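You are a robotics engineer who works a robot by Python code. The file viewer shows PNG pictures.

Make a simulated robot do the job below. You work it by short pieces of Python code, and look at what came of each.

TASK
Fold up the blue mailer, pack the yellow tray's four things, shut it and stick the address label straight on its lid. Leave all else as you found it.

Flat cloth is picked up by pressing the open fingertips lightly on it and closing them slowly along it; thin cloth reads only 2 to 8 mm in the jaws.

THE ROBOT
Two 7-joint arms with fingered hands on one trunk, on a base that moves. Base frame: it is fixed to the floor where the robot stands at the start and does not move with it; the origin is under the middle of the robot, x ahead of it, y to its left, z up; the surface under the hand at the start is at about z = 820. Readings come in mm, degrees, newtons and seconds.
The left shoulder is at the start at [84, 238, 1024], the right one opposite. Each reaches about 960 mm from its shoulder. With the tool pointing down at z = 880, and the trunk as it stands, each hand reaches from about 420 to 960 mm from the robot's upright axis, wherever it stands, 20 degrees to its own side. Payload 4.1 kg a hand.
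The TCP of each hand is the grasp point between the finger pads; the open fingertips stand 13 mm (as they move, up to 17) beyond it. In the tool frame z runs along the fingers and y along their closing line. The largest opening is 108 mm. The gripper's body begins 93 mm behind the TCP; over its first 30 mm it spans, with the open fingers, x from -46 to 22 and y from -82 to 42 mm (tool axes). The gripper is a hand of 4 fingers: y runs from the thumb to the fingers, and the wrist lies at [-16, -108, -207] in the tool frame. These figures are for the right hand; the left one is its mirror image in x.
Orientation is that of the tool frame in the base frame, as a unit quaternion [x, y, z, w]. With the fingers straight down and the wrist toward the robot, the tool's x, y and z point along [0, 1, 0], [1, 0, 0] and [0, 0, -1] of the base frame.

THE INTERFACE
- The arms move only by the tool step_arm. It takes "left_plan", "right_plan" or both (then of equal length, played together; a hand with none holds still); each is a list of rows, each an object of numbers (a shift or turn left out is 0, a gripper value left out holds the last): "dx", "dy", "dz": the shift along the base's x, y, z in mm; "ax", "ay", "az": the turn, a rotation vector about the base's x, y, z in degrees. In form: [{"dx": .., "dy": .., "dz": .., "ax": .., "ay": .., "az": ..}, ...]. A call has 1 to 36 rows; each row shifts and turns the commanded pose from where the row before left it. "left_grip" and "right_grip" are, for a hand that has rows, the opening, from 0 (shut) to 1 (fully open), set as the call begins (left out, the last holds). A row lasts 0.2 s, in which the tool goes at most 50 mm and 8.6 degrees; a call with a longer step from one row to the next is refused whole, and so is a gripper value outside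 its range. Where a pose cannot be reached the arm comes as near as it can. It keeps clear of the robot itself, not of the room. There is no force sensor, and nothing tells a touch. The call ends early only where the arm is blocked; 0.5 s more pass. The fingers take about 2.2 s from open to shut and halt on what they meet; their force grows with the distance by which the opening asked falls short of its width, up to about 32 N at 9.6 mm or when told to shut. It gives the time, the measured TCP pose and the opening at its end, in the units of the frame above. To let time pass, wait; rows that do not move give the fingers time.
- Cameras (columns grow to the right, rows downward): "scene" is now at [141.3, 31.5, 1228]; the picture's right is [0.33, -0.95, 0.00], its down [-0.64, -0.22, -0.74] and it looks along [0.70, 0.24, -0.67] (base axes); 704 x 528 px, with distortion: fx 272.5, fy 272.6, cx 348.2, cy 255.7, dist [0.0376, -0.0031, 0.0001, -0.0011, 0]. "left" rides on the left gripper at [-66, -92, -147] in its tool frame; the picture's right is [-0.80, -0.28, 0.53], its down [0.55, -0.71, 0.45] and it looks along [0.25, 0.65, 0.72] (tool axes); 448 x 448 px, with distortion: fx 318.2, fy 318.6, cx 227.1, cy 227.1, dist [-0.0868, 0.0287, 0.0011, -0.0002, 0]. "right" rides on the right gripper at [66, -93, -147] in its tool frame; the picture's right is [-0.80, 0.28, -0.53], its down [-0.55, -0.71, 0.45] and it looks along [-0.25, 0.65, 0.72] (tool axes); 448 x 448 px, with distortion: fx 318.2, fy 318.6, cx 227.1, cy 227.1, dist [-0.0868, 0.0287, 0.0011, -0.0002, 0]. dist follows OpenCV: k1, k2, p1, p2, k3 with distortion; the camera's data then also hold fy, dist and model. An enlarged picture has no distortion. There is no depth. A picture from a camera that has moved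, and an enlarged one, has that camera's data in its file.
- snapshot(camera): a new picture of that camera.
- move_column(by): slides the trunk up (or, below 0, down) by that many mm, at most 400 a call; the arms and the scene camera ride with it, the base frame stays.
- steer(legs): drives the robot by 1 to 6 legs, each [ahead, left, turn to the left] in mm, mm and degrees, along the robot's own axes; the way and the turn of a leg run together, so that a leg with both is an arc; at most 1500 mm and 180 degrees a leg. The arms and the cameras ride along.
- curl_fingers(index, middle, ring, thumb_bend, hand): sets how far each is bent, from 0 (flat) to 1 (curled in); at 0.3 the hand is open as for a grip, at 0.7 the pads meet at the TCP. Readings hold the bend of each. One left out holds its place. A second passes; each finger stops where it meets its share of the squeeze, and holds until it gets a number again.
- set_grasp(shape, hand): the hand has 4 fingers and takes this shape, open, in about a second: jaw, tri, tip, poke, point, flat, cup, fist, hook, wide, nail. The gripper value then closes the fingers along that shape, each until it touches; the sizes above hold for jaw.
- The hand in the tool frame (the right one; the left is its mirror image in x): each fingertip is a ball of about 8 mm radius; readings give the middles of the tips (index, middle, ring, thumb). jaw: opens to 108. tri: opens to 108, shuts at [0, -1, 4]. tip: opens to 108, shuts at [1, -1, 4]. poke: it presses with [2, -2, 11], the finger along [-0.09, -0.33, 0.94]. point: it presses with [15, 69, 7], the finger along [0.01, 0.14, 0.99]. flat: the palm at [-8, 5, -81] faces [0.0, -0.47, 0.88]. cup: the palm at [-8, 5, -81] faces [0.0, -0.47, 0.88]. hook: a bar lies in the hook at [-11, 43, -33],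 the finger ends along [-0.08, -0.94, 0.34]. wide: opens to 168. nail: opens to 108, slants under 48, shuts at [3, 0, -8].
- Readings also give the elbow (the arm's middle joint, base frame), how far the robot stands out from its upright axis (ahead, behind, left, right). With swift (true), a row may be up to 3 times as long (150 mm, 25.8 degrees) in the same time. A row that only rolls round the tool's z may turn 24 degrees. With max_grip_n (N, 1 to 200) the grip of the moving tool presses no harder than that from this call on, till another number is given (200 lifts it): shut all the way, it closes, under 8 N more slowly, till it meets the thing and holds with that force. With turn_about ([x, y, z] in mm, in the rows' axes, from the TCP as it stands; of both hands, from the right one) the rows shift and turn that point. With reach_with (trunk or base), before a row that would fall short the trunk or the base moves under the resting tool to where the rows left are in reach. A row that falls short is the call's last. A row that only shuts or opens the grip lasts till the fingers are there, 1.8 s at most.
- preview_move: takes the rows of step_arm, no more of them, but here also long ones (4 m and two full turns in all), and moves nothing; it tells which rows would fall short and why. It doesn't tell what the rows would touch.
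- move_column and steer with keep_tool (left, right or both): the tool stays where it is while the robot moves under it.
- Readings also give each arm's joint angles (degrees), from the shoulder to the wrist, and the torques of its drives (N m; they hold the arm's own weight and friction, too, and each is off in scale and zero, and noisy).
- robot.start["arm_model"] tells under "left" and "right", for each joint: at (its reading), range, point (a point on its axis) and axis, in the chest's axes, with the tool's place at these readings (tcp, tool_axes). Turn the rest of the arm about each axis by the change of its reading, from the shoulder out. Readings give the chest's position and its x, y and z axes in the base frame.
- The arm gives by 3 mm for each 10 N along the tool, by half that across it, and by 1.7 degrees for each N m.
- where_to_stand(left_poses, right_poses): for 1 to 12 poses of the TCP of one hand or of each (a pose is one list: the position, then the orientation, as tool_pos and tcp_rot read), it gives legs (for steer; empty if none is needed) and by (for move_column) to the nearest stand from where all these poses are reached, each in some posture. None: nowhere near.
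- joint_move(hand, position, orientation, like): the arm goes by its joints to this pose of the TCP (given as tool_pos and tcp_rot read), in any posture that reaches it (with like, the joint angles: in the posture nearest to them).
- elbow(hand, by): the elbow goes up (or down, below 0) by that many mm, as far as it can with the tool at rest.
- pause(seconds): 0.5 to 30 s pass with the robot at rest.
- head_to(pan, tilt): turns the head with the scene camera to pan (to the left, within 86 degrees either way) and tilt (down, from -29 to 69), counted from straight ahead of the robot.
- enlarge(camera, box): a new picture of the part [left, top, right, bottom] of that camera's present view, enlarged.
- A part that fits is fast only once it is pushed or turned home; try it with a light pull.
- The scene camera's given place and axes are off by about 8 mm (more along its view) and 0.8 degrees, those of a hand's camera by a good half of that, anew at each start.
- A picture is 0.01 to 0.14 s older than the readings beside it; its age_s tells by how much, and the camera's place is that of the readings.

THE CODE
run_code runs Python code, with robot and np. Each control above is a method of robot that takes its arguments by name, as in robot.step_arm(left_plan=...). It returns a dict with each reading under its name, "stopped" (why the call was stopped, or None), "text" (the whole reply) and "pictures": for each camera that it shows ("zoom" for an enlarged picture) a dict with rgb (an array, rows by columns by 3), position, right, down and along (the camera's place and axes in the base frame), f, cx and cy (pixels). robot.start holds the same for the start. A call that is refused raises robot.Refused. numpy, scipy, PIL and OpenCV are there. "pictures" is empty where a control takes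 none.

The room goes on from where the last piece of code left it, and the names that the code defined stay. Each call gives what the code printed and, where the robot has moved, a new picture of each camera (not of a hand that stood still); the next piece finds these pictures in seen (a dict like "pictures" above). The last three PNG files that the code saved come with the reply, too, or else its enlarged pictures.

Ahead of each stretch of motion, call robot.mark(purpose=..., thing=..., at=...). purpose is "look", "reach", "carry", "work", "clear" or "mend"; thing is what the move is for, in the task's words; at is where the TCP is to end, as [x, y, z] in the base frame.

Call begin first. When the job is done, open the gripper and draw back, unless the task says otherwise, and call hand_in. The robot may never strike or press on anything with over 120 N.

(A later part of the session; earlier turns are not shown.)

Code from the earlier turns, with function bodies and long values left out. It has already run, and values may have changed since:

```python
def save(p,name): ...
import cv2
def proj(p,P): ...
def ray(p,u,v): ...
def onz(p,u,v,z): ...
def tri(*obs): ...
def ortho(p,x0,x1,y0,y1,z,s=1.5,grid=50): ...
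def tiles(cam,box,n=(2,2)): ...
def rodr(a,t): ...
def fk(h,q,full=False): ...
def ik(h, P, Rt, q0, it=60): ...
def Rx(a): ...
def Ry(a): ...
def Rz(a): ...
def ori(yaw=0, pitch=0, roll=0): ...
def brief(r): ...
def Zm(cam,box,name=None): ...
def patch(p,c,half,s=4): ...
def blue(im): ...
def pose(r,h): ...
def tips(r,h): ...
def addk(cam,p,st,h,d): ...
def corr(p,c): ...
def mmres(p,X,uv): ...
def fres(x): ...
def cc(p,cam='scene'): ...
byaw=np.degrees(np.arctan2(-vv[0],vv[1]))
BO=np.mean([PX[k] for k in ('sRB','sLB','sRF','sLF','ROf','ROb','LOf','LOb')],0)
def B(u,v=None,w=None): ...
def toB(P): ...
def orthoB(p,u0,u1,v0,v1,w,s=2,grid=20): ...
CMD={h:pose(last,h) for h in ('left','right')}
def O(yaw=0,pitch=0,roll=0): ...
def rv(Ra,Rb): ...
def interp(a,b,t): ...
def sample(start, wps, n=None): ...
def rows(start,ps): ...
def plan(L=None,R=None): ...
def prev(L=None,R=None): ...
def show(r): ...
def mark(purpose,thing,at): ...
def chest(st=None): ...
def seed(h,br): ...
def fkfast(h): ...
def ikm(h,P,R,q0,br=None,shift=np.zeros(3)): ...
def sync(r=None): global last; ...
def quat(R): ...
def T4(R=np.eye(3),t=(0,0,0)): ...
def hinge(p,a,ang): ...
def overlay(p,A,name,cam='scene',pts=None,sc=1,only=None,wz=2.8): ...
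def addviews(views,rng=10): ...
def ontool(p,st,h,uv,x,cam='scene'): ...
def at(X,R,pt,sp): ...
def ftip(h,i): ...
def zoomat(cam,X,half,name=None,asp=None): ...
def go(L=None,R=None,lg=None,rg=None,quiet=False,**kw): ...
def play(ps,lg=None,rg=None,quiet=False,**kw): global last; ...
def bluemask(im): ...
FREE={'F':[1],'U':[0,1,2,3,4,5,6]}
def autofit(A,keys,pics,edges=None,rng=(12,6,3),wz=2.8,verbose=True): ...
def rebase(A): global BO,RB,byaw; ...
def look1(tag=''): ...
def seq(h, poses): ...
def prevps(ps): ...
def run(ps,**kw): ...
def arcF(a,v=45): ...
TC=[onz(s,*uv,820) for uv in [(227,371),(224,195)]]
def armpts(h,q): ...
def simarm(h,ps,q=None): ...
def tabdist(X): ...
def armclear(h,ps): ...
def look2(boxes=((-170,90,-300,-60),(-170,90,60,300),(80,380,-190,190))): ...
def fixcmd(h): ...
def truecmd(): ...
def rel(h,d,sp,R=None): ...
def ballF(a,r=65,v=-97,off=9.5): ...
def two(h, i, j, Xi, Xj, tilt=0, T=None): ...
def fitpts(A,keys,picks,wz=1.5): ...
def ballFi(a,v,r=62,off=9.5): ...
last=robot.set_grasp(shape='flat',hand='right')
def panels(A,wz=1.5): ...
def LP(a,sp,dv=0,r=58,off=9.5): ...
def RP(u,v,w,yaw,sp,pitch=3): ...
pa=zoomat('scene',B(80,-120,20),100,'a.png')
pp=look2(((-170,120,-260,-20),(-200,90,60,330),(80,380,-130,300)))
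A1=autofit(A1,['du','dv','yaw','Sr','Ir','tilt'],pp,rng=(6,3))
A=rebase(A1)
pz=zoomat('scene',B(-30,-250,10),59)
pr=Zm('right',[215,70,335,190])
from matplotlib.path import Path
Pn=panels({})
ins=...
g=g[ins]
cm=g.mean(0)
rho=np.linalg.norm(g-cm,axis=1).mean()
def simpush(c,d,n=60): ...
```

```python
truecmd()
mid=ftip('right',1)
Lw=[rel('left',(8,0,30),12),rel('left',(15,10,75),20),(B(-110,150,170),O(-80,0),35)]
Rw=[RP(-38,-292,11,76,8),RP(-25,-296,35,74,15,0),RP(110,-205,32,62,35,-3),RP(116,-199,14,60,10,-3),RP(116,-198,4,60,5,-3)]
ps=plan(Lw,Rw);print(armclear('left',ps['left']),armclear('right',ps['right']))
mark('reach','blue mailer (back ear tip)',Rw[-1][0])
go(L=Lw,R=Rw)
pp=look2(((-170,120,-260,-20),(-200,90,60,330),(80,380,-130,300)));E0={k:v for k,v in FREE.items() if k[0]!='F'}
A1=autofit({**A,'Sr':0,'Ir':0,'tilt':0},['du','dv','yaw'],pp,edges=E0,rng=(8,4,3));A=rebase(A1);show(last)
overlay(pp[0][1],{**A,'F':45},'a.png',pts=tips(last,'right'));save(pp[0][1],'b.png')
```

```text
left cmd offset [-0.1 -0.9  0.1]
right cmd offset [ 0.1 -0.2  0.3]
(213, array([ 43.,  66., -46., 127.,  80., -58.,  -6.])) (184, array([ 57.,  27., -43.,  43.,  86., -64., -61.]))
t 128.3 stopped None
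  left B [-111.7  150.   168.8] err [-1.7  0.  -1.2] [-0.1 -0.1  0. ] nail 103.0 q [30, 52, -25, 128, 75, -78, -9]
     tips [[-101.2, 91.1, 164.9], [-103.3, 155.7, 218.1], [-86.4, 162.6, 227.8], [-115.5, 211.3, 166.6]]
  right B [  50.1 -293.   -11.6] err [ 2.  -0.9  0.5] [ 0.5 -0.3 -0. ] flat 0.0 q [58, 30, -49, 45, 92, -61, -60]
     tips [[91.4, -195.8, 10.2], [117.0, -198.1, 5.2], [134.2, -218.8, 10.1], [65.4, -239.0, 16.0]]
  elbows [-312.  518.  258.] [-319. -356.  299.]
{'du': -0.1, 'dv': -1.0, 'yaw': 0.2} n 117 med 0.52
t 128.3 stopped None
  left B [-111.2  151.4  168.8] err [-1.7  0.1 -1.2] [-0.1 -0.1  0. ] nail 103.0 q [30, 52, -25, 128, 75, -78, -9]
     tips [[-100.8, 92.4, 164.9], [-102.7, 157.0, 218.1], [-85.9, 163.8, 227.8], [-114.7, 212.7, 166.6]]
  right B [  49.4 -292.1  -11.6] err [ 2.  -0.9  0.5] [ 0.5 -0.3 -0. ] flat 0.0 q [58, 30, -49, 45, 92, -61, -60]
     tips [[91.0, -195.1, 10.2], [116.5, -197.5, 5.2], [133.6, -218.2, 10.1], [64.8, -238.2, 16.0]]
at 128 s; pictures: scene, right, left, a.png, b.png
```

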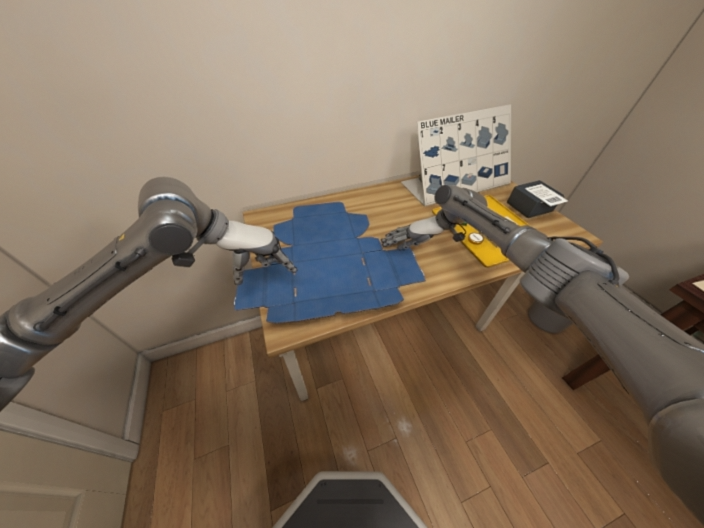

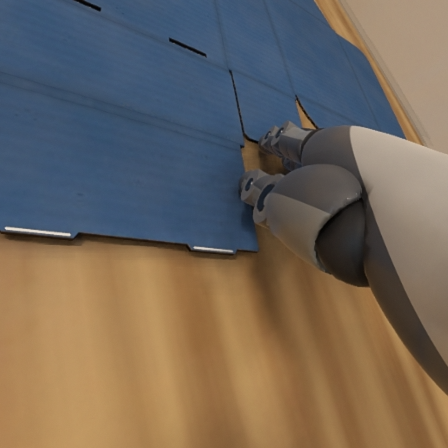

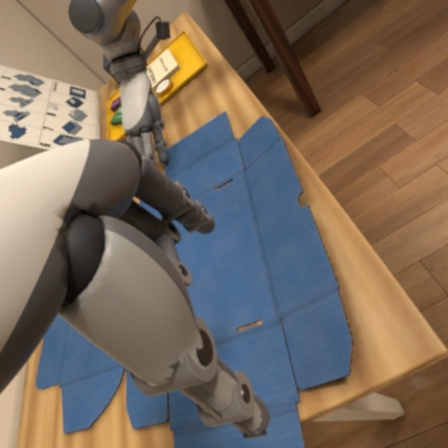

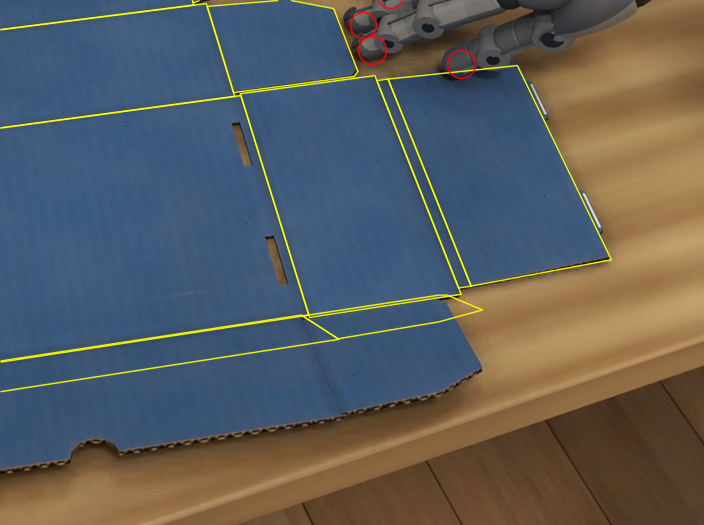

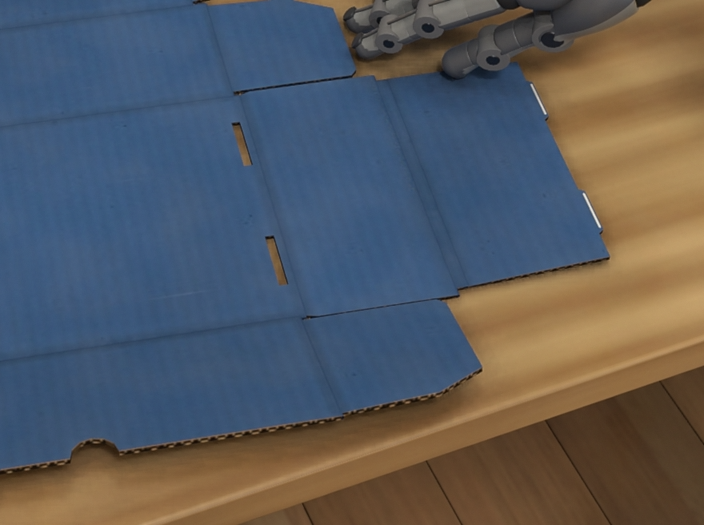

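```python
A['F']=15
r=go(R=[rel('right',(0,1,-4.5),3)]);print(last['right_fingertips'])
T=toB(tips(last,'right'));e=(pose(last,'right')[0]-CMD['right'][0])[2];print(e)
if T[1,2]>3.0:
    D=np.array([12,101,0]);pr=[rel('right',D*t,1) for t in (.04,.1,.2,.33,.47,.61,.75,.87,.96,1)]
    mark('work','blue mailer (slide back ear over the table edge)',pr[-1][0])
    run(seq('right',pr))
    A=rebase({**A,'du':-7,'dv':84,'yaw':5});pp=look2(((-170,120,-260,-20),(-200,90,60,330),(80,380,-130,300)))
    A1=autofit(A,['du','dv','yaw'],pp,edges=E0,rng=(20,10,5,3));overlay(pp[0][1],A1,'a.png');overlay(pp[2][1],A1,'b.png')
```

```text
t 129.2 stopped None
  left B [-110.8  151.7  168.7] err [-1.3  0.3 -1.3] [-0.1 -0.1  0. ] nail 103.0 q [30, 52, -25, 128, 75, -78, -10]
     tips [[-100.4, 92.7, 164.8], [-102.3, 157.3, 218.0], [-85.5, 164.1, 227.7], [-114.3, 213.0, 166.5]]
  right B [  48.7 -290.1  -14.8] err [1.3 0.1 1.8] [ 1.  -0.7 -0.2] flat 0.0 q [58, 29, -49, 44, 92, -61, -61]
     tips [[90.3, -193.3, 8.1], [117.9, -194.6, 5.5], [133.0, -216.5, 8.1], [64.1, -236.4, 13.3]]
  elbows [-311.  519.  258.] [-319. -353.  296.]
[[12.9, 103.8, -26.1], [-11.5, 116.7, -23.9], [-35.6, 105.3, -26.1], [13.8, 53.2, -29.8]]
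1.782479323883308
t 131.7 stopped None
  left B [-111.2  151.9  168.9] err [-1.7  0.6 -1.1] [-0.1 -0.1  0. ] nail 103.0 q [30, 52, -25, 128, 75, -78, -10]
     tips [[-100.8, 92.9, 165.0], [-102.7, 157.5, 218.2], [-85.8, 164.3, 227.9], [-114.7, 213.2, 166.7]]
  right B [  64.2 -187.7  -15.8] err [4.8 1.5 0.8] [ 1.4 -1.1 -0.5] flat 0.0 q [58, 24, -53, 51, 86, -55, -48]
     tips [[106.3, -91.0, 8.9], [133.3, -94.4, 5.6], [148.8, -114.8, 8.1], [79.7, -134.3, 12.8]]
  elbows [-311.  519.  258.] [-310. -321.  286.]
{'du': -6.7, 'dv': -6.9, 'yaw': 3.8} n 101 med 0.45
at 132 s; pictures: scene, right, a.png, b.png
```

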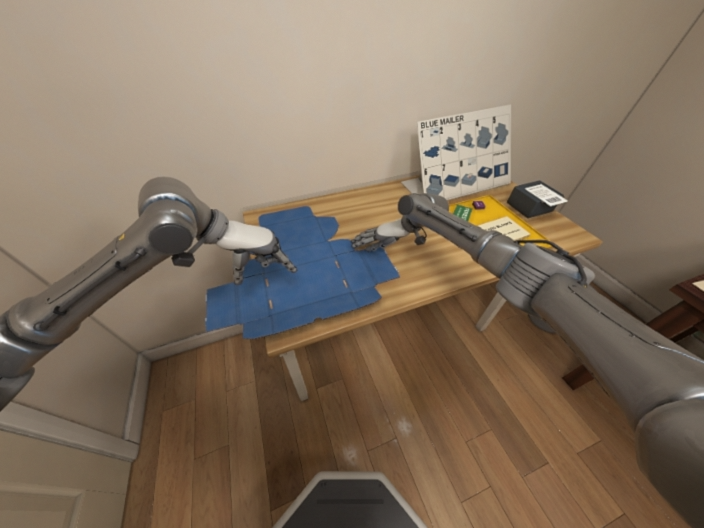

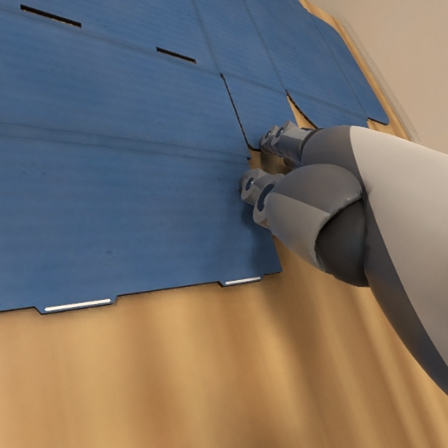

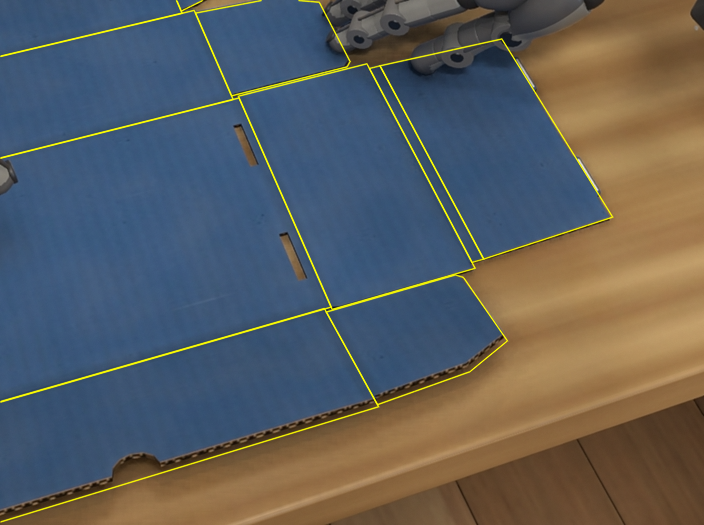

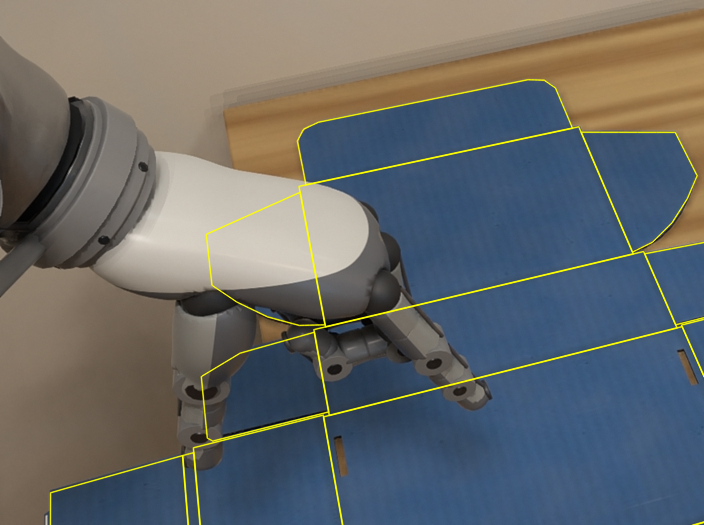

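```python
A=rebase({**A1,'F':20});print([toB(t).round() for t in TC],byaw,BO)
def steer_to(x,y,h):
    x0,y0,h0=last['robot x, y, heading'];th=np.radians(h-h0)
    d=Rz(-h0-(h-h0)/2)[:2,:2]@np.array([x-x0,y-y0]);d=d/(np.sinc(th/2/np.pi))
    return [[float(d[0]),float(d[1]),float(h-h0)]]
tg=B(-575,0,0);legs=steer_to(tg[0],tg[1],byaw);print(tg,legs)
mark('reach','blue mailer back wall',B(135,200,0))
go(R=[rel('right',(-3,-12,12),8),rel('right',(-120,-60,120),35,O(20,0))],quiet=True)
r=robot.steer(legs=legs);sync(r);show(r);print(r['robot x, y, heading'],toB(chest()[0]),toB(r['left_elbow']),toB(r['right_elbow']))
```

```text
[array([-178.,  138.,    0.]), array([422., 149.,   0.]), array([-153., -979.,    0.])] 10.45259736206923 [402.67 682.82 820.  ]
[-162.79  578.5   820.  ] [[90.01160235407303, -74.49417303981143, 19.45259736206923]]
t 135.7 stopped None
  left B [-41.3 186.8 170.1] err [0. 0. 0.] [0. 0. 0.] nail 103.0 q [30, 52, -25, 128, 75, -78, -9]
     tips [[-20.6, 130.5, 166.2], [-33.9, 193.8, 219.4], [-18.5, 203.5, 229.1], [-55.6, 246.5, 167.9]]
  right B [  94.7 -212.7  103.6] err [0. 0. 0.] [0. 0. 0.] flat 0.0 q [43, 54, -50, 106, 57, -56, 17]
     tips [[167.1, -137.0, 131.2], [190.8, -149.1, 125.1], [198.8, -173.9, 130.1], [127.2, -168.6, 133.7]]
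[-164.0, 579.9, 9.9] [-570.85   -0.57  446.  ] [-302.12  510.76  256.5 ] [-258.17 -503.34  305.7 ]
at 136 s; pictures: scene, right, left
```

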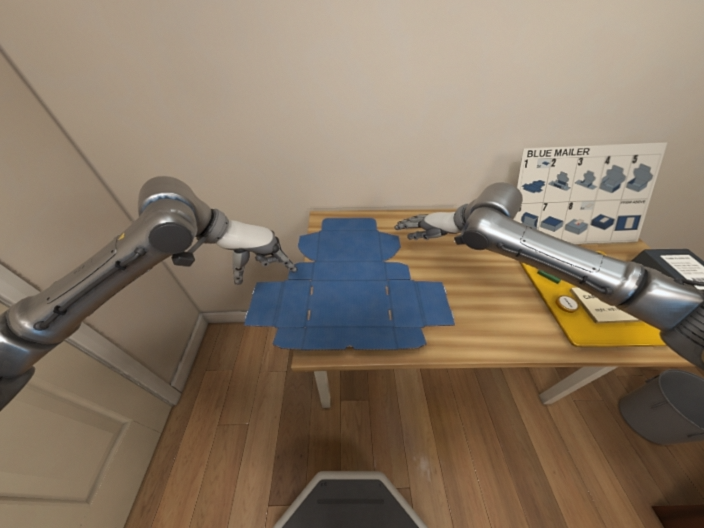

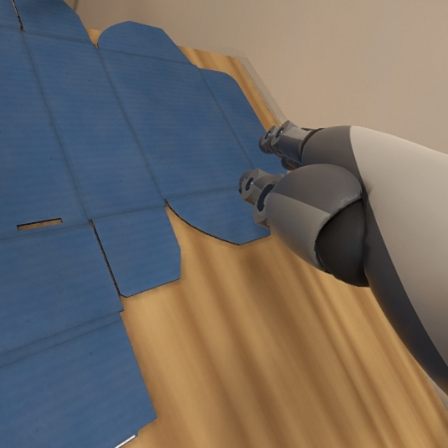

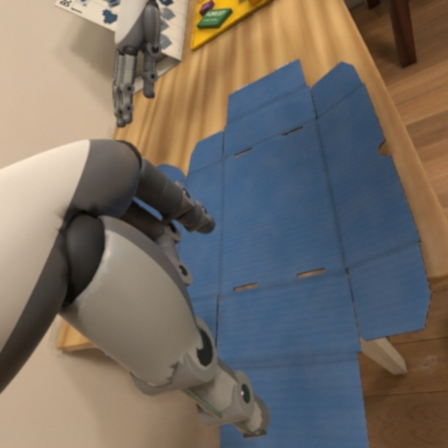

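```python
pp=look2();A1=autofit(A,['du','dv','yaw'],pp,edges=E0,rng=(8,4,3));A1=autofit(A1,['F'],pp,rng=(10,5));A=rebase(A1)
mark('reach','blue mailer back wall',B(131,280,-10))
robot.set_grasp(shape='flat',hand='left');last=robot.pause(seconds=0.5);print(last['left_fingertips'],last['right_fingertips'])
truecmd()
ixF=ftip('left',0);mid=ftip('right',1)
RK=O(-80,20)
def LK(u,v,w,sp,R=None): return at(B(u,v,w),RK if R is None else R,ixF,sp)
Lw=[LK(110,210,80,35,O(-80,12)),LK(130,208,-5,22),LK(131,195,-15,12),LK(131,169,-15,9)]
Rw=[RP(60,-10,70,20,35,4),RP(35,25,25,18,18,4),RP(35,25,8,18,7,4),RP(35,25,0,18,3.5,4)]
ps=plan(Lw,Rw);print(armclear('left',ps['left']),armclear('right',ps['right']))
go(L=Lw,R=Rw)
print(last['right_fingertips'])
pa=zoomat('scene',B(100,130,0),80);overlay(pa,A,'a.png',pts=tips(last,'left'))
```

```text
{'du': 0.7, 'dv': 1.5, 'yaw': -0.2} n 126 med 0.38
{'F': 19.5} n 178 med 0.35
[[-13.6, 102.7, -27.4], [12.2, 114.2, -21.9], [34.2, 104.7, -26.4], [-13.9, 54.2, -30.2]] [[13.1, 104.1, -27.0], [-11.3, 114.8, -21.0], [-35.6, 105.3, -26.1], [13.8, 53.2, -29.8]]
left cmd offset [ 1.8 -0.8 -1.3]
right cmd offset [-0.8 -1.4 -0. ]
(292, array([  55.,   23.,  -11.,   11.,   90.,  -79., -109.])) (167, array([ 26.,  24., -69., 111.,  -4., -76.,  64.]))
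Traceback (most recent call last):
  File "code56", line 12, in <module>
    go(L=Lw,R=Rw)
    ~~^^^^^^^^^^^
  File "code22", line 6, in go
    if not t.startswith('every row'): raise RuntimeError(t)
                                      ^^^^^^^^^^^^^^^^^^^^^
RuntimeError: left hand would fall short: row 12 (row 12: the arm is stretched; short by 17.0 mm and 1.0 degrees; the last pose is in reach with the trunk moved by -150.0 mm; with reach_with the robot looks for a place from which the rows are in reach)
left fingertips at the last pose, as now bent (base frame): [[502.0, 874.0, 805.0], [530.0, 871.0, 803.0], [548.0, 888.0, 805.0], [485.0, 917.0, 791.0]]
right fingertips at the last pose, as now bent (base frame): [[412.0, 731.0, 825.0], [433.0, 715.0, 820.0], [436.0, 689.0, 824.0], [367.0, 708.0, 824.0]]
at 137 s; pictures: scene, 303_zoom.png, 304_zoom.png, 305_zoom.png
```

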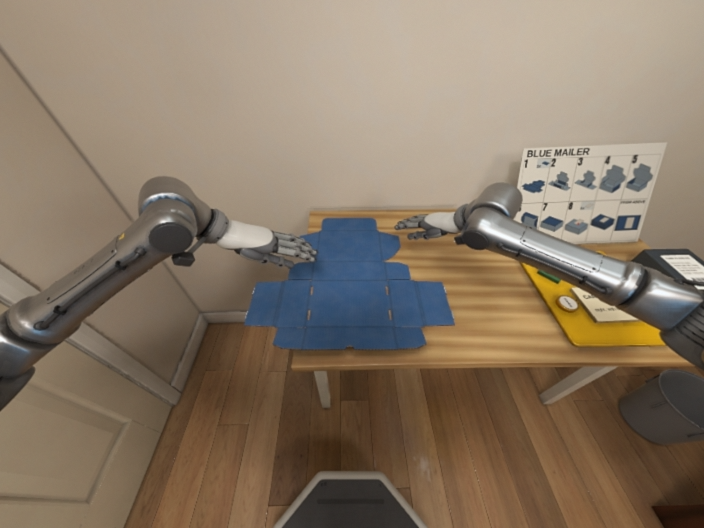

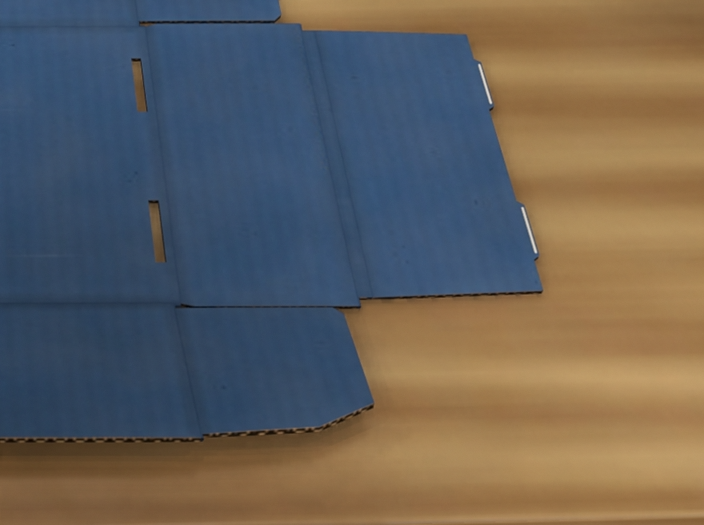

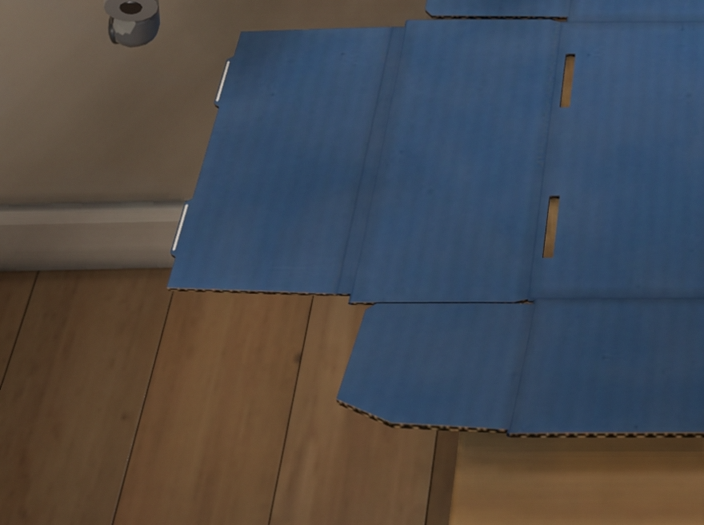

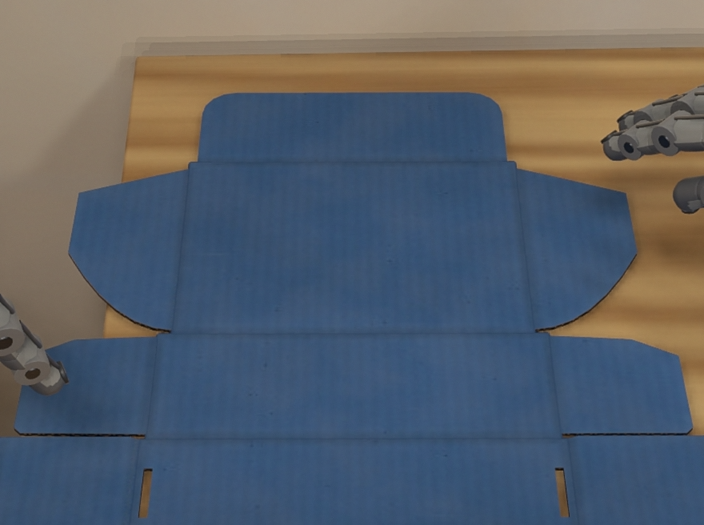

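```python
mark('reach','blue mailer back wall',B(131,280,-10))
r=robot.move_column(by=-80);sync(r);truecmd();show(r)
RK=O(-78,20)
Lw=[LK(110,210,70,35,O(-78,12)),LK(130,208,-5,22),LK(131,195,-15,12),LK(131,169,-15,9)]
Rw=[RP(60,-10,50,20,35,4),RP(35,25,25,18,18,4),RP(35,25,8,18,7,4),RP(35,25,0,18,3.5,4)]
ps=plan(Lw,Rw);print(armclear('left',ps['left']),armclear('right',ps['right']))
go(L=Lw,R=Rw)
print(last['right_fingertips'])
pa=zoomat('scene',B(100,130,0),80);overlay(pa,A,'a.png',pts=tips(last,'left'))
```

```text
left cmd offset [ 0.8  0.1 -0.5]
right cmd offset [-0.6 -1.1 -1.3]
t 138.7 stopped None
  left B [-41.7 184.2  89.5] err [-0.8 -0.1  0.5] [0. 0. 0.] flat 103.7 q [30, 52, -25, 128, 75, -78, -10]
     tips [[-19.1, 83.2, 117.2], [9.1, 81.3, 111.8], [27.7, 96.7, 115.3], [-36.2, 128.6, 119.8]]
  right B [  94.7 -214.2   24.6] err [0.6 1.1 1.3] [0. 0. 0.] flat 0.0 q [43, 53, -50, 106, 57, -56, 17]
     tips [[166.7, -138.2, 52.4], [190.5, -150.2, 46.4], [198.5, -175.1, 51.4], [126.9, -170.0, 54.8]]
(297, array([ 40.,  35., -20.,  57.,  99., -75., -79.])) (149, array([ 44.,  32., -80., 123.,   7., -84.,  80.]))
t 143.0 stopped None
  left B [124.3 257.3 -74.5] err [-1.9  0.3  1.4] [ 0.1 -0.1 -0.1] flat 103.7 q [39, 35, -19, 60, 97, -75, -77]
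     tips [[129.3, 168.2, -14.4], [156.7, 162.1, -14.9], [177.3, 175.3, -14.3], [119.0, 214.7, -27.6]]
  right B [-75.4   3.6 -23. ] err [0.6 2.8 6. ] [ 0.3 -1.2  0.3] flat 0.0 q [32, 26, -67, 123, 1, -87, 64]
     tips [[16.6, 47.8, 13.4], [36.4, 28.4, 10.0], [33.1, 1.9, 12.7], [-31.1, 34.3, 14.3]]
  elbows [-237.  415.  149.] [-281. -363.   73.]
[[13.1, 104.1, -27.0], [-11.5, 116.5, -22.4], [-35.6, 105.3, -26.1], [15.2, 54.9, -32.4]]
at 143 s; pictures: scene, right, left, a.png
```

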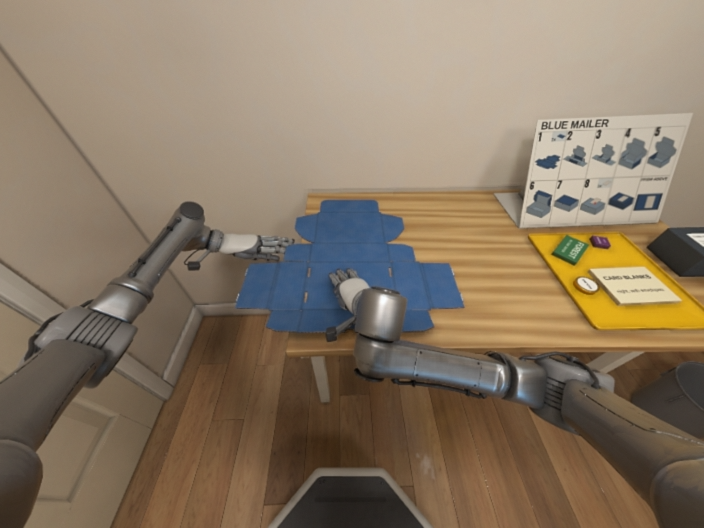

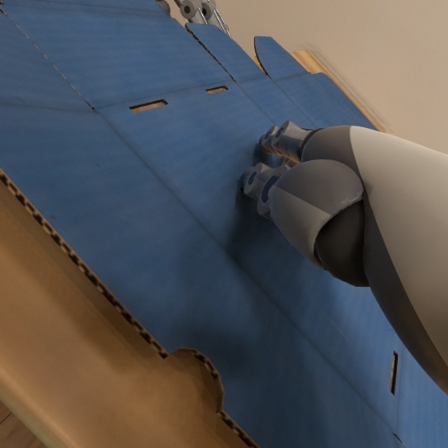

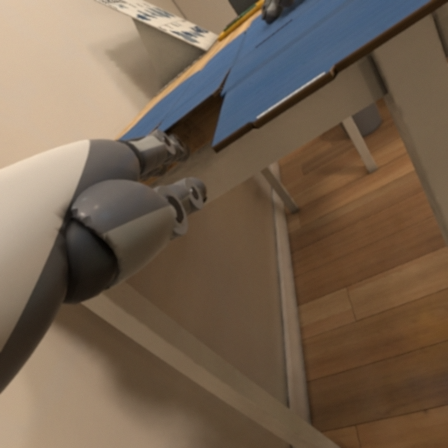

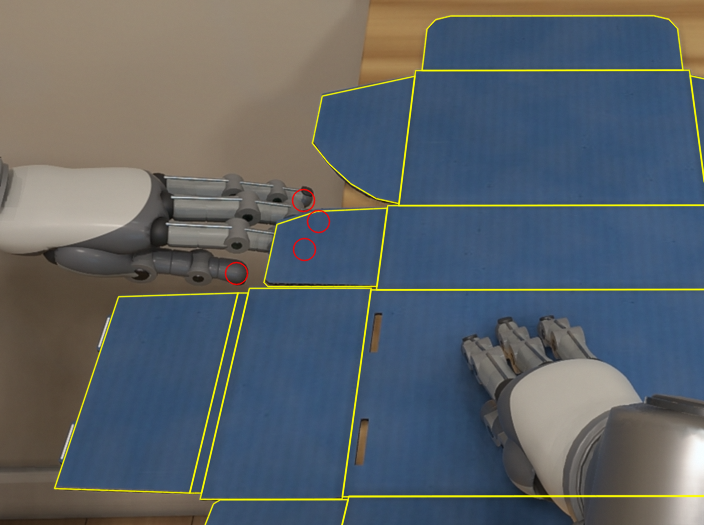

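```python
def ballK(a,v=101,r=55,off=9.3):
    a=np.radians(a);return (76.5+r*np.cos(a)+off*np.sin(a),v,1.5+r*np.sin(a)-off*np.cos(a))
Lw=[LK(131,167,5,10),LK(131,165,26,10),LK(130,150,31,8),LK(128,133,32,8),LK(126,117,33,8),LK(*ballK(50),8),LK(*ballK(65),12),LK(*ballK(80),12)]
mark('work','blue mailer back wall',LK(*ballK(142),1)[0])
go(L=Lw)
pa=zoomat('scene',B(60,60,90),120);overlay(pa,{**A,'K':78},'a.png',pts=tips(last,'left'));save(pa,'b.png')
```

```text
t 146.7 stopped None
  left B [ 89.1 188.7  -6.4] err [-1.3 -0.3  0.4] [-0.1 -0.2  0.1] flat 103.7 q [34, 38, -21, 86, 93, -69, -56]
     tips [[96.2, 100.0, 54.2], [118.8, 91.8, 54.8], [142.3, 107.1, 54.0], [83.9, 146.2, 40.6]]
  right B [-75.3   3.2 -22.5] err [0.7 2.4 6.5] [ 0.5 -1.2 -0.2] flat 0.0 q [32, 26, -67, 123, 1, -87, 64]
     tips [[17.0, 46.6, 14.0], [35.1, 26.2, 9.4], [33.2, 0.6, 13.1], [-31.4, 31.9, 12.6]]
  elbows [-270.  442.  135.] [-281. -362.   70.]
at 147 s; pictures: scene, left, a.png, b.png
```

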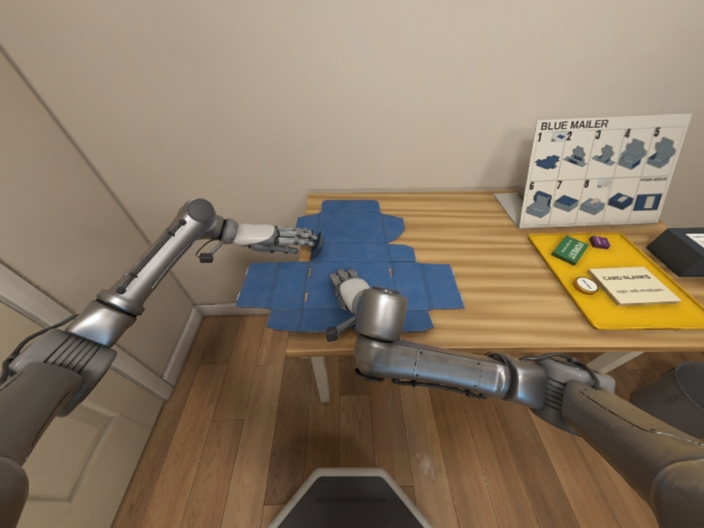

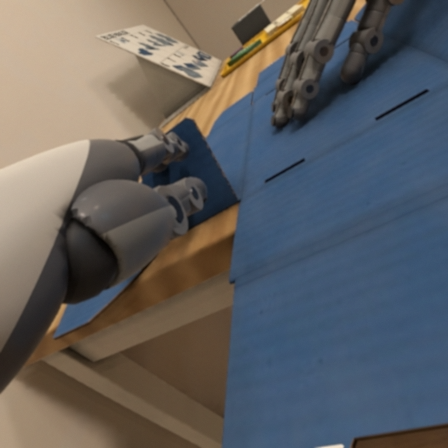

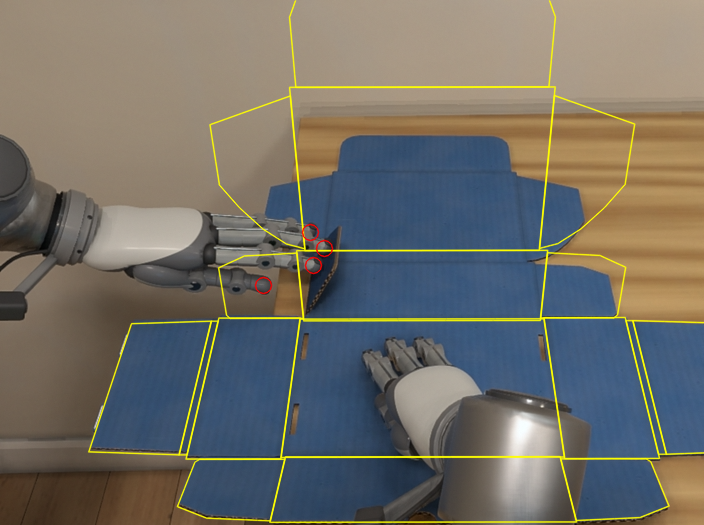

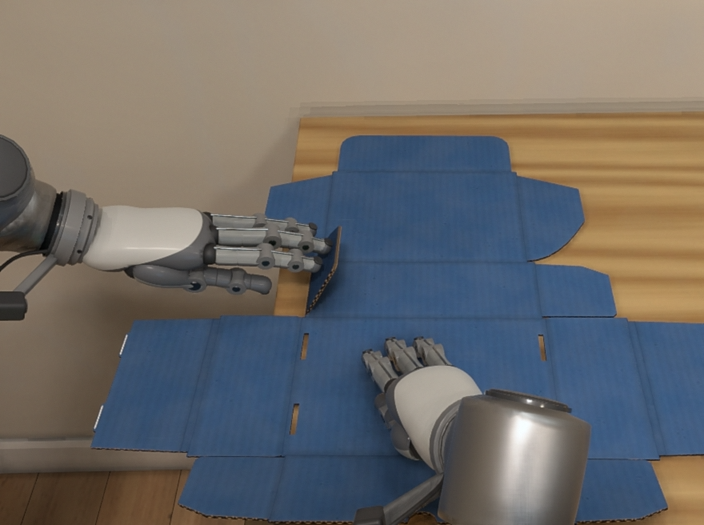

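```python
def earIn(e,s=59,off=9.3):
    e=np.radians(e);return (104,112.5+s*np.cos(e)-off*np.sin(e),1.5+s*np.sin(e)+off*np.cos(e))
R00=O(-80,0)
Lw=[LK(100,112,88,20,O(-79,8)),LK(104,124,78,15,R00),LK(*earIn(60),14,R00),LK(*earIn(40),14,R00),LK(*earIn(20),14,R00),LK(*earIn(1),10,R00)]
mark('mend','blue mailer back ear',Lw[-1][0])
go(L=Lw)
pa=zoomat('scene',B(100,130,0),70,'b.png')
RD=O(-58,28)
Lw=[LK(115,200,32,20,O(-78,4)),LK(205,205,25,30,O(-64,20)),LK(212,192,-12,16,RD),LK(218,175,-16,10,RD),LK(223,159,-15,8,RD)]
mark('reach','blue mailer lid flap',Lw[-1][0])
go(L=Lw)
pa=zoomat('scene',B(130,170,0),80);overlay(pa,{**A,'KEl':17},'a.png',pts=tips(last,'left'))
```

```text
t 149.4 stopped None
  left B [100.8 273.8  -9.8] err [ 1.2 -1.   5.8] [-1.3 -0.5  0.4] flat 0.0 q [40, 44, -28, 82, 86, -78, -54]
     tips [[106.9, 166.6, 24.3], [133.8, 170.0, 7.1], [154.1, 176.2, 18.2], [96.6, 218.6, 21.6]]
  right B [-75.6   0.6 -24.4] err [ 0.4 -0.2  4.6] [ 0.4 -1.4 -0.6] flat 0.0 q [32, 26, -67, 123, 1, -87, 64]
     tips [[16.8, 43.4, 12.5], [35.5, 22.7, 7.8], [32.6, -2.7, 11.7], [-31.6, 30.5, 12.7]]
  elbows [-244.  459.  182.] [-285. -365.   71.]
t 152.3 stopped None
  left B [193.2 232.1 -86. ] err [-0.1 -0.1  1.4] [0.  0.2 0. ] flat 103.5 q [39, 29, -14, 55, 94, -57, -72]
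     tips [[224.1, 157.7, -13.6], [252.1, 161.5, -14.3], [266.5, 181.2, -13.9], [199.4, 196.1, -33.9]]
  right B [-73.9   1.9 -23.6] err [2.1 1.1 5.4] [ 0.7 -1.5 -0.3] flat 0.0 q [32, 26, -67, 123, 1, -87, 64]
     tips [[18.3, 45.0, 13.5], [35.2, 24.8, 8.9], [34.4, -1.0, 12.6], [-29.9, 30.7, 12.6]]
  elbows [-233.  380.  126.] [-285. -365.   71.]
at 152 s; pictures: scene, left, b.png, a.png
```

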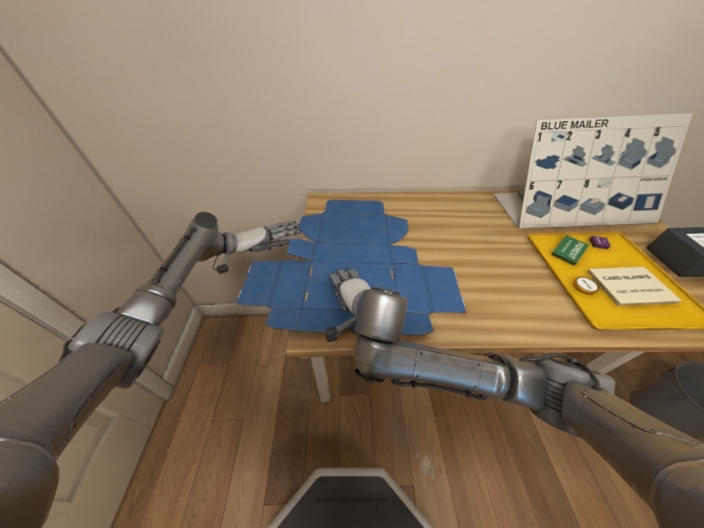

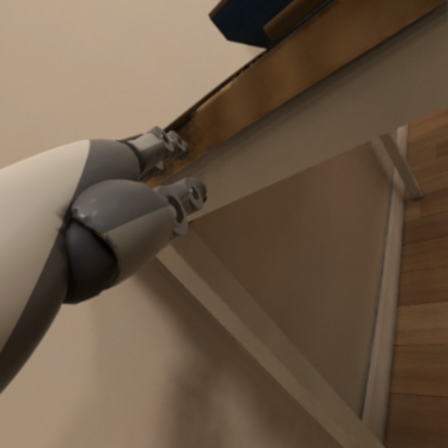

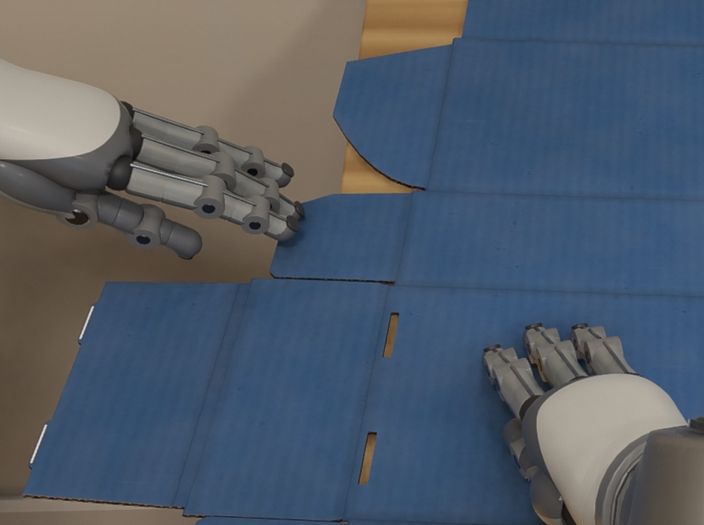

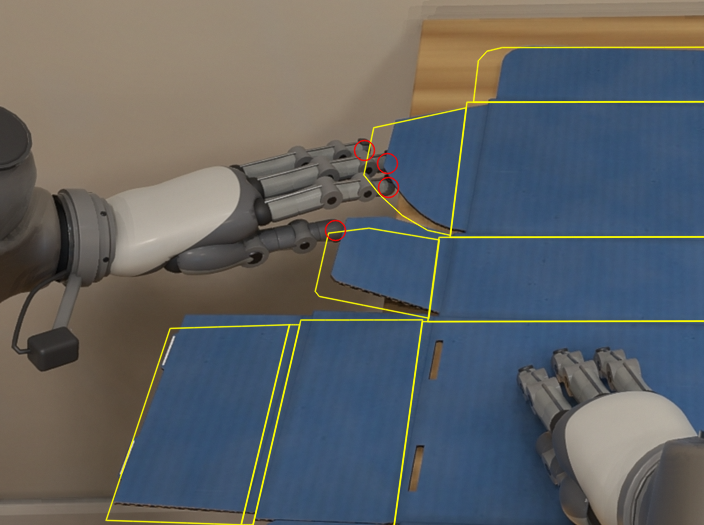

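```python
E1={k:v for k,v in E0.items() if k!='KEl'}
pp=look2();A1=autofit({**A,'yaw':-2.3,'dv':-5,'KEl':20},['du','dv','yaw'],pp,edges=E1,rng=(12,6,3));A1=autofit(A1,['KEl'],pp,edges={'KEl':[1,2,3,4]},rng=(8,4));A=rebase(A1);show(last)
pz=zoomat('scene',B(200,160,0),59);overlay(pz,A,'a.png',pts=tips(last,'left'));save(pz,'b.png')
pl=Zm('left',[120,60,260,200]);overlay(pl,A,'c.png','left',sc=1.5)
print([toB(t).round() for t in TC])
```

```text
{'du': -1.2, 'dv': -3.4, 'yaw': -2.6} n 122 med 0.43
{'KEl': 23.6} n 5 med 0.19
t 152.3 stopped None
  left B [183.7 243.9 -86. ] err [-0.1 -0.1  1.4] [0.  0.2 0. ] flat 103.5 q [39, 29, -14, 55, 94, -57, -72]
     tips [[217.9, 171.0, -13.6], [245.7, 176.1, -14.3], [259.2, 196.3, -13.9], [191.5, 208.3, -33.9]]
  right B [-72.9   2.1 -23.6] err [2.1 1.2 5.4] [ 0.7 -1.5 -0.3] flat 0.0 q [32, 26, -67, 123, 1, -87, 64]
     tips [[17.4, 49.2, 13.5], [35.0, 29.9, 8.9], [35.4, 4.0, 12.6], [-30.2, 32.9, 12.6]]
[array([-184.,  131.,    0.]), array([415., 171.,   0.]), array([-105., -983.,    0.])]
at 152 s; pictures: a.png, b.png, c.png
```

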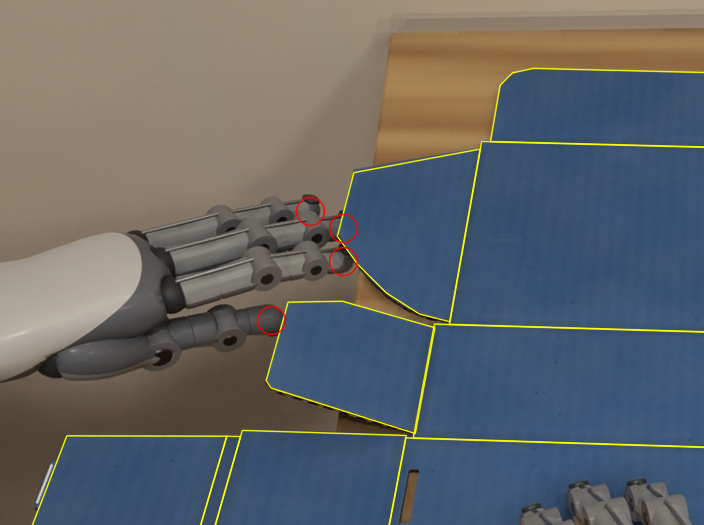

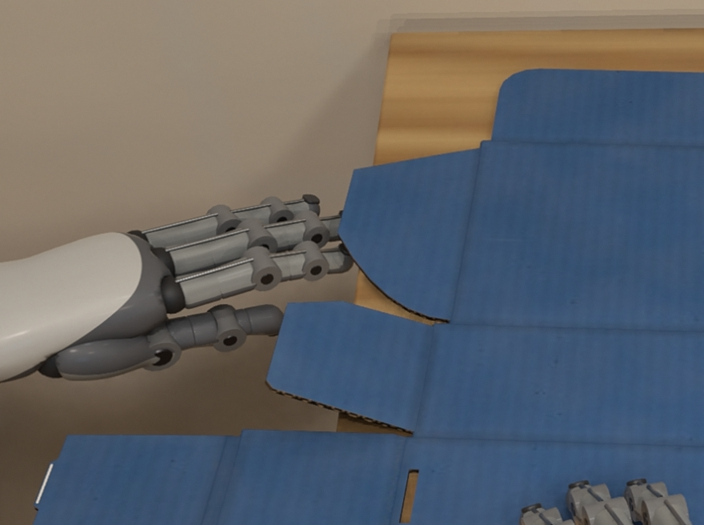

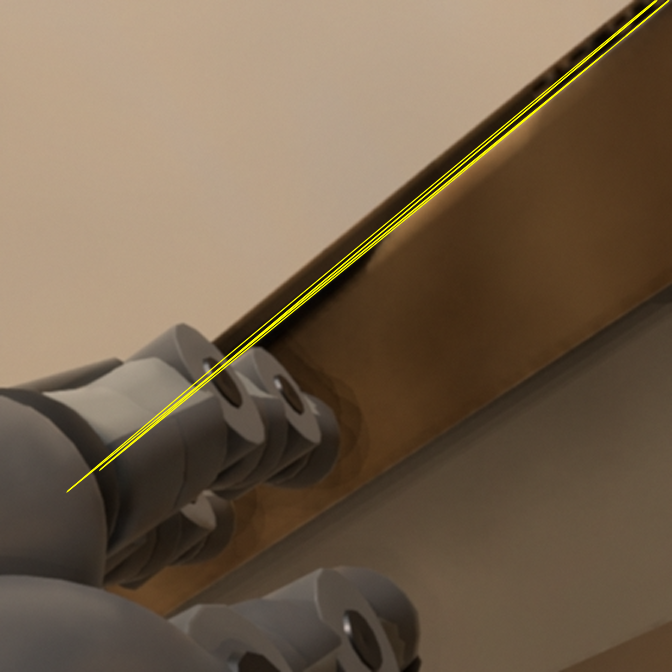

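```python
RD=CMD['left'][1]
def polK(a,r,v):
    a=np.radians(a);return (76.5+r*np.cos(a),v,1.5+r*np.sin(a))
Lw=[LK(227,169,-13,5,RD),LK(228,168.5,-1,5,RD),LK(229,166,8,5,RD),LK(230,162,16,5,RD),LK(*polK(14,155,159),10,O(-60,30)),LK(*polK(24,155,157),12,O(-68,32))]
mark('work','blue mailer back wall',LK(*ballK(142),1)[0])
go(L=Lw)
pa=zoomat('scene',B(170,80,50),110);overlay(pa,{**A,'K':18,'L':8,'Dl':15},'a.png',pts=tips(last,'left'));save(pa,'b.png')
```

```text
t 155.5 stopped None
  left B [205.4 229.  -12.7] err [ 1.9 -0.4  0.4] [ 0. -0. -0.] flat 103.5 q [53, 29, -12, 37, 102, -73, -84]
     tips [[221.3, 155.3, 63.0], [248.9, 154.1, 65.3], [266.5, 171.0, 65.1], [203.7, 196.0, 41.6]]
  right B [-72.7   2.1 -24.8] err [2.3 1.2 4.2] [ 0.5 -1.2 -0.3] flat 0.0 q [32, 26, -67, 123, 1, -88, 64]
     tips [[17.8, 49.3, 11.7], [36.0, 31.2, 7.7], [35.8, 4.1, 10.8], [-29.7, 33.1, 12.3]]
  elbows [-182.  355.  198.] [-266. -372.   71.]
at 155 s; pictures: scene, left, a.png, b.png
```

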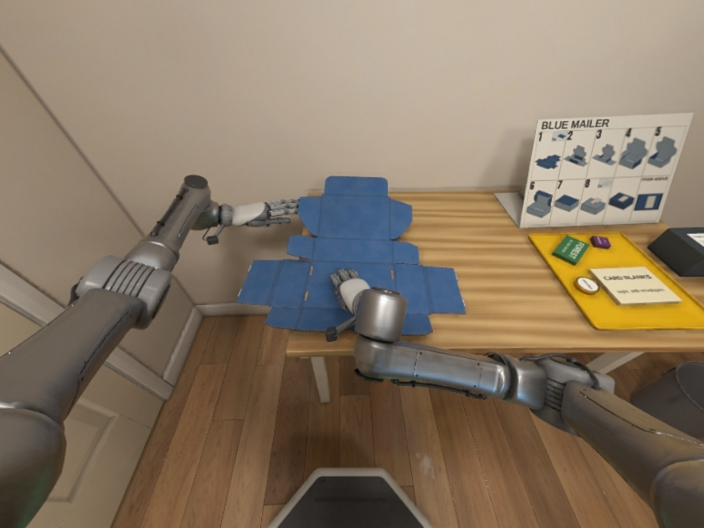

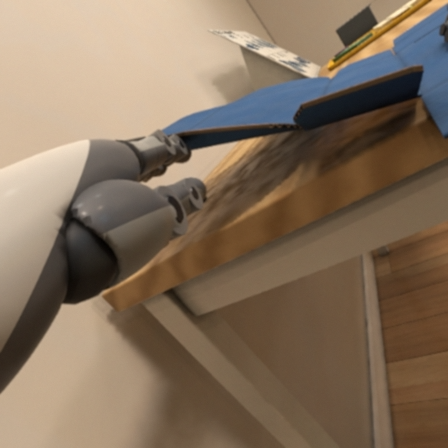

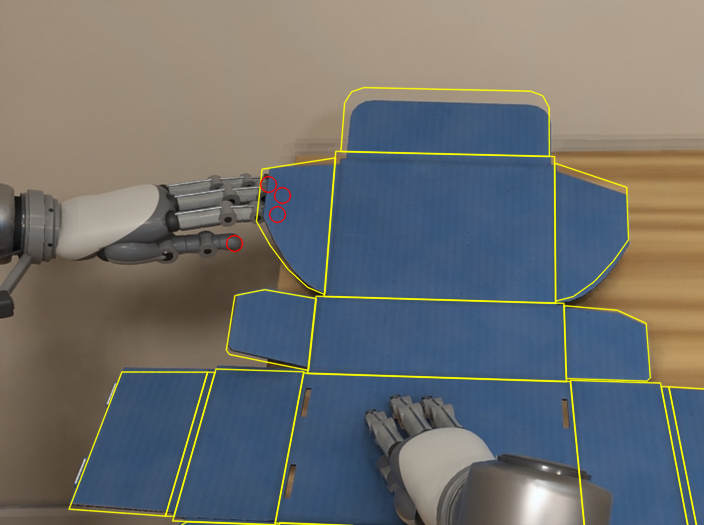

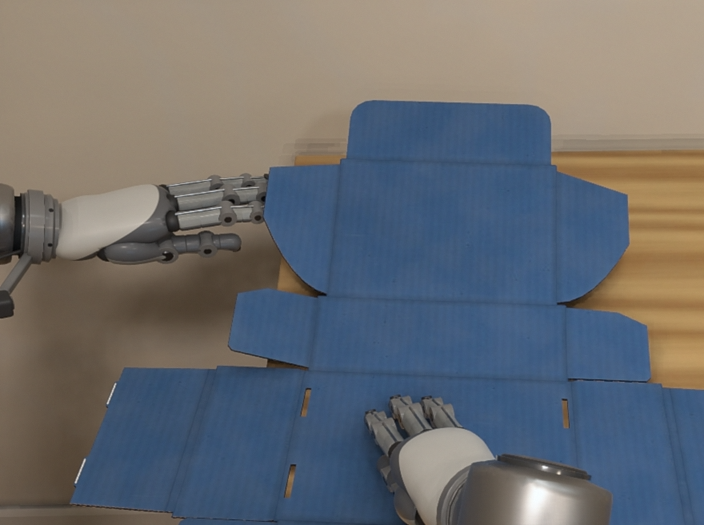

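```python
pp=look2();E2={k:v for k,v in FREE.items() if k[0]=='I'};A1=autofit(A,['du','dv','yaw'],pp,edges=E2,rng=(6,3));A=rebase(A1)
Lw=[LK(*polK(34,142,152),14,O(-71,31)),LK(*polK(44,120,139),14,O(-76,29)),LK(*polK(52,99,121),14,O(-81,26)),LK(*polK(59,79,102),12,O(-86,22)),LK(*polK(70,61,98),12,O(-88,18)),LK(*ballK(95,98),12,O(-90,15))]
go(L=Lw)
pa=zoomat('scene',B(60,60,110),130);overlay(pa,{**A,'K':93,'L':0,'Dl':0},'a.png',pts=tips(last,'left'));save(pa,'b.png')
```

```text
{'du': 1.7, 'dv': 0.5, 'yaw': -0.8} n 28 med 0.17
t 158.0 stopped None
  left B [ 94.1 189.6   4.4] err [-0.4 -0.5  0.3] [0.  0.  0.1] flat 0.0 q [45, 35, -25, 73, 97, -83, -68]
     tips [[80.9, 96.2, 57.4], [105.0, 83.9, 54.4], [129.4, 93.7, 56.4], [80.3, 145.0, 47.6]]
  right B [-75.1   1.2 -23.5] err [1.5 1.9 5.5] [ 0.7 -1.3 -0.2] flat 0.0 q [32, 26, -67, 123, 1, -87, 64]
     tips [[14.5, 49.7, 13.4], [33.6, 30.9, 7.7], [33.2, 4.8, 12.4], [-32.6, 32.1, 12.5]]
  elbows [-235.  396.  174.] [-262. -376.   70.]
at 158 s; pictures: scene, left, a.png, b.png
```

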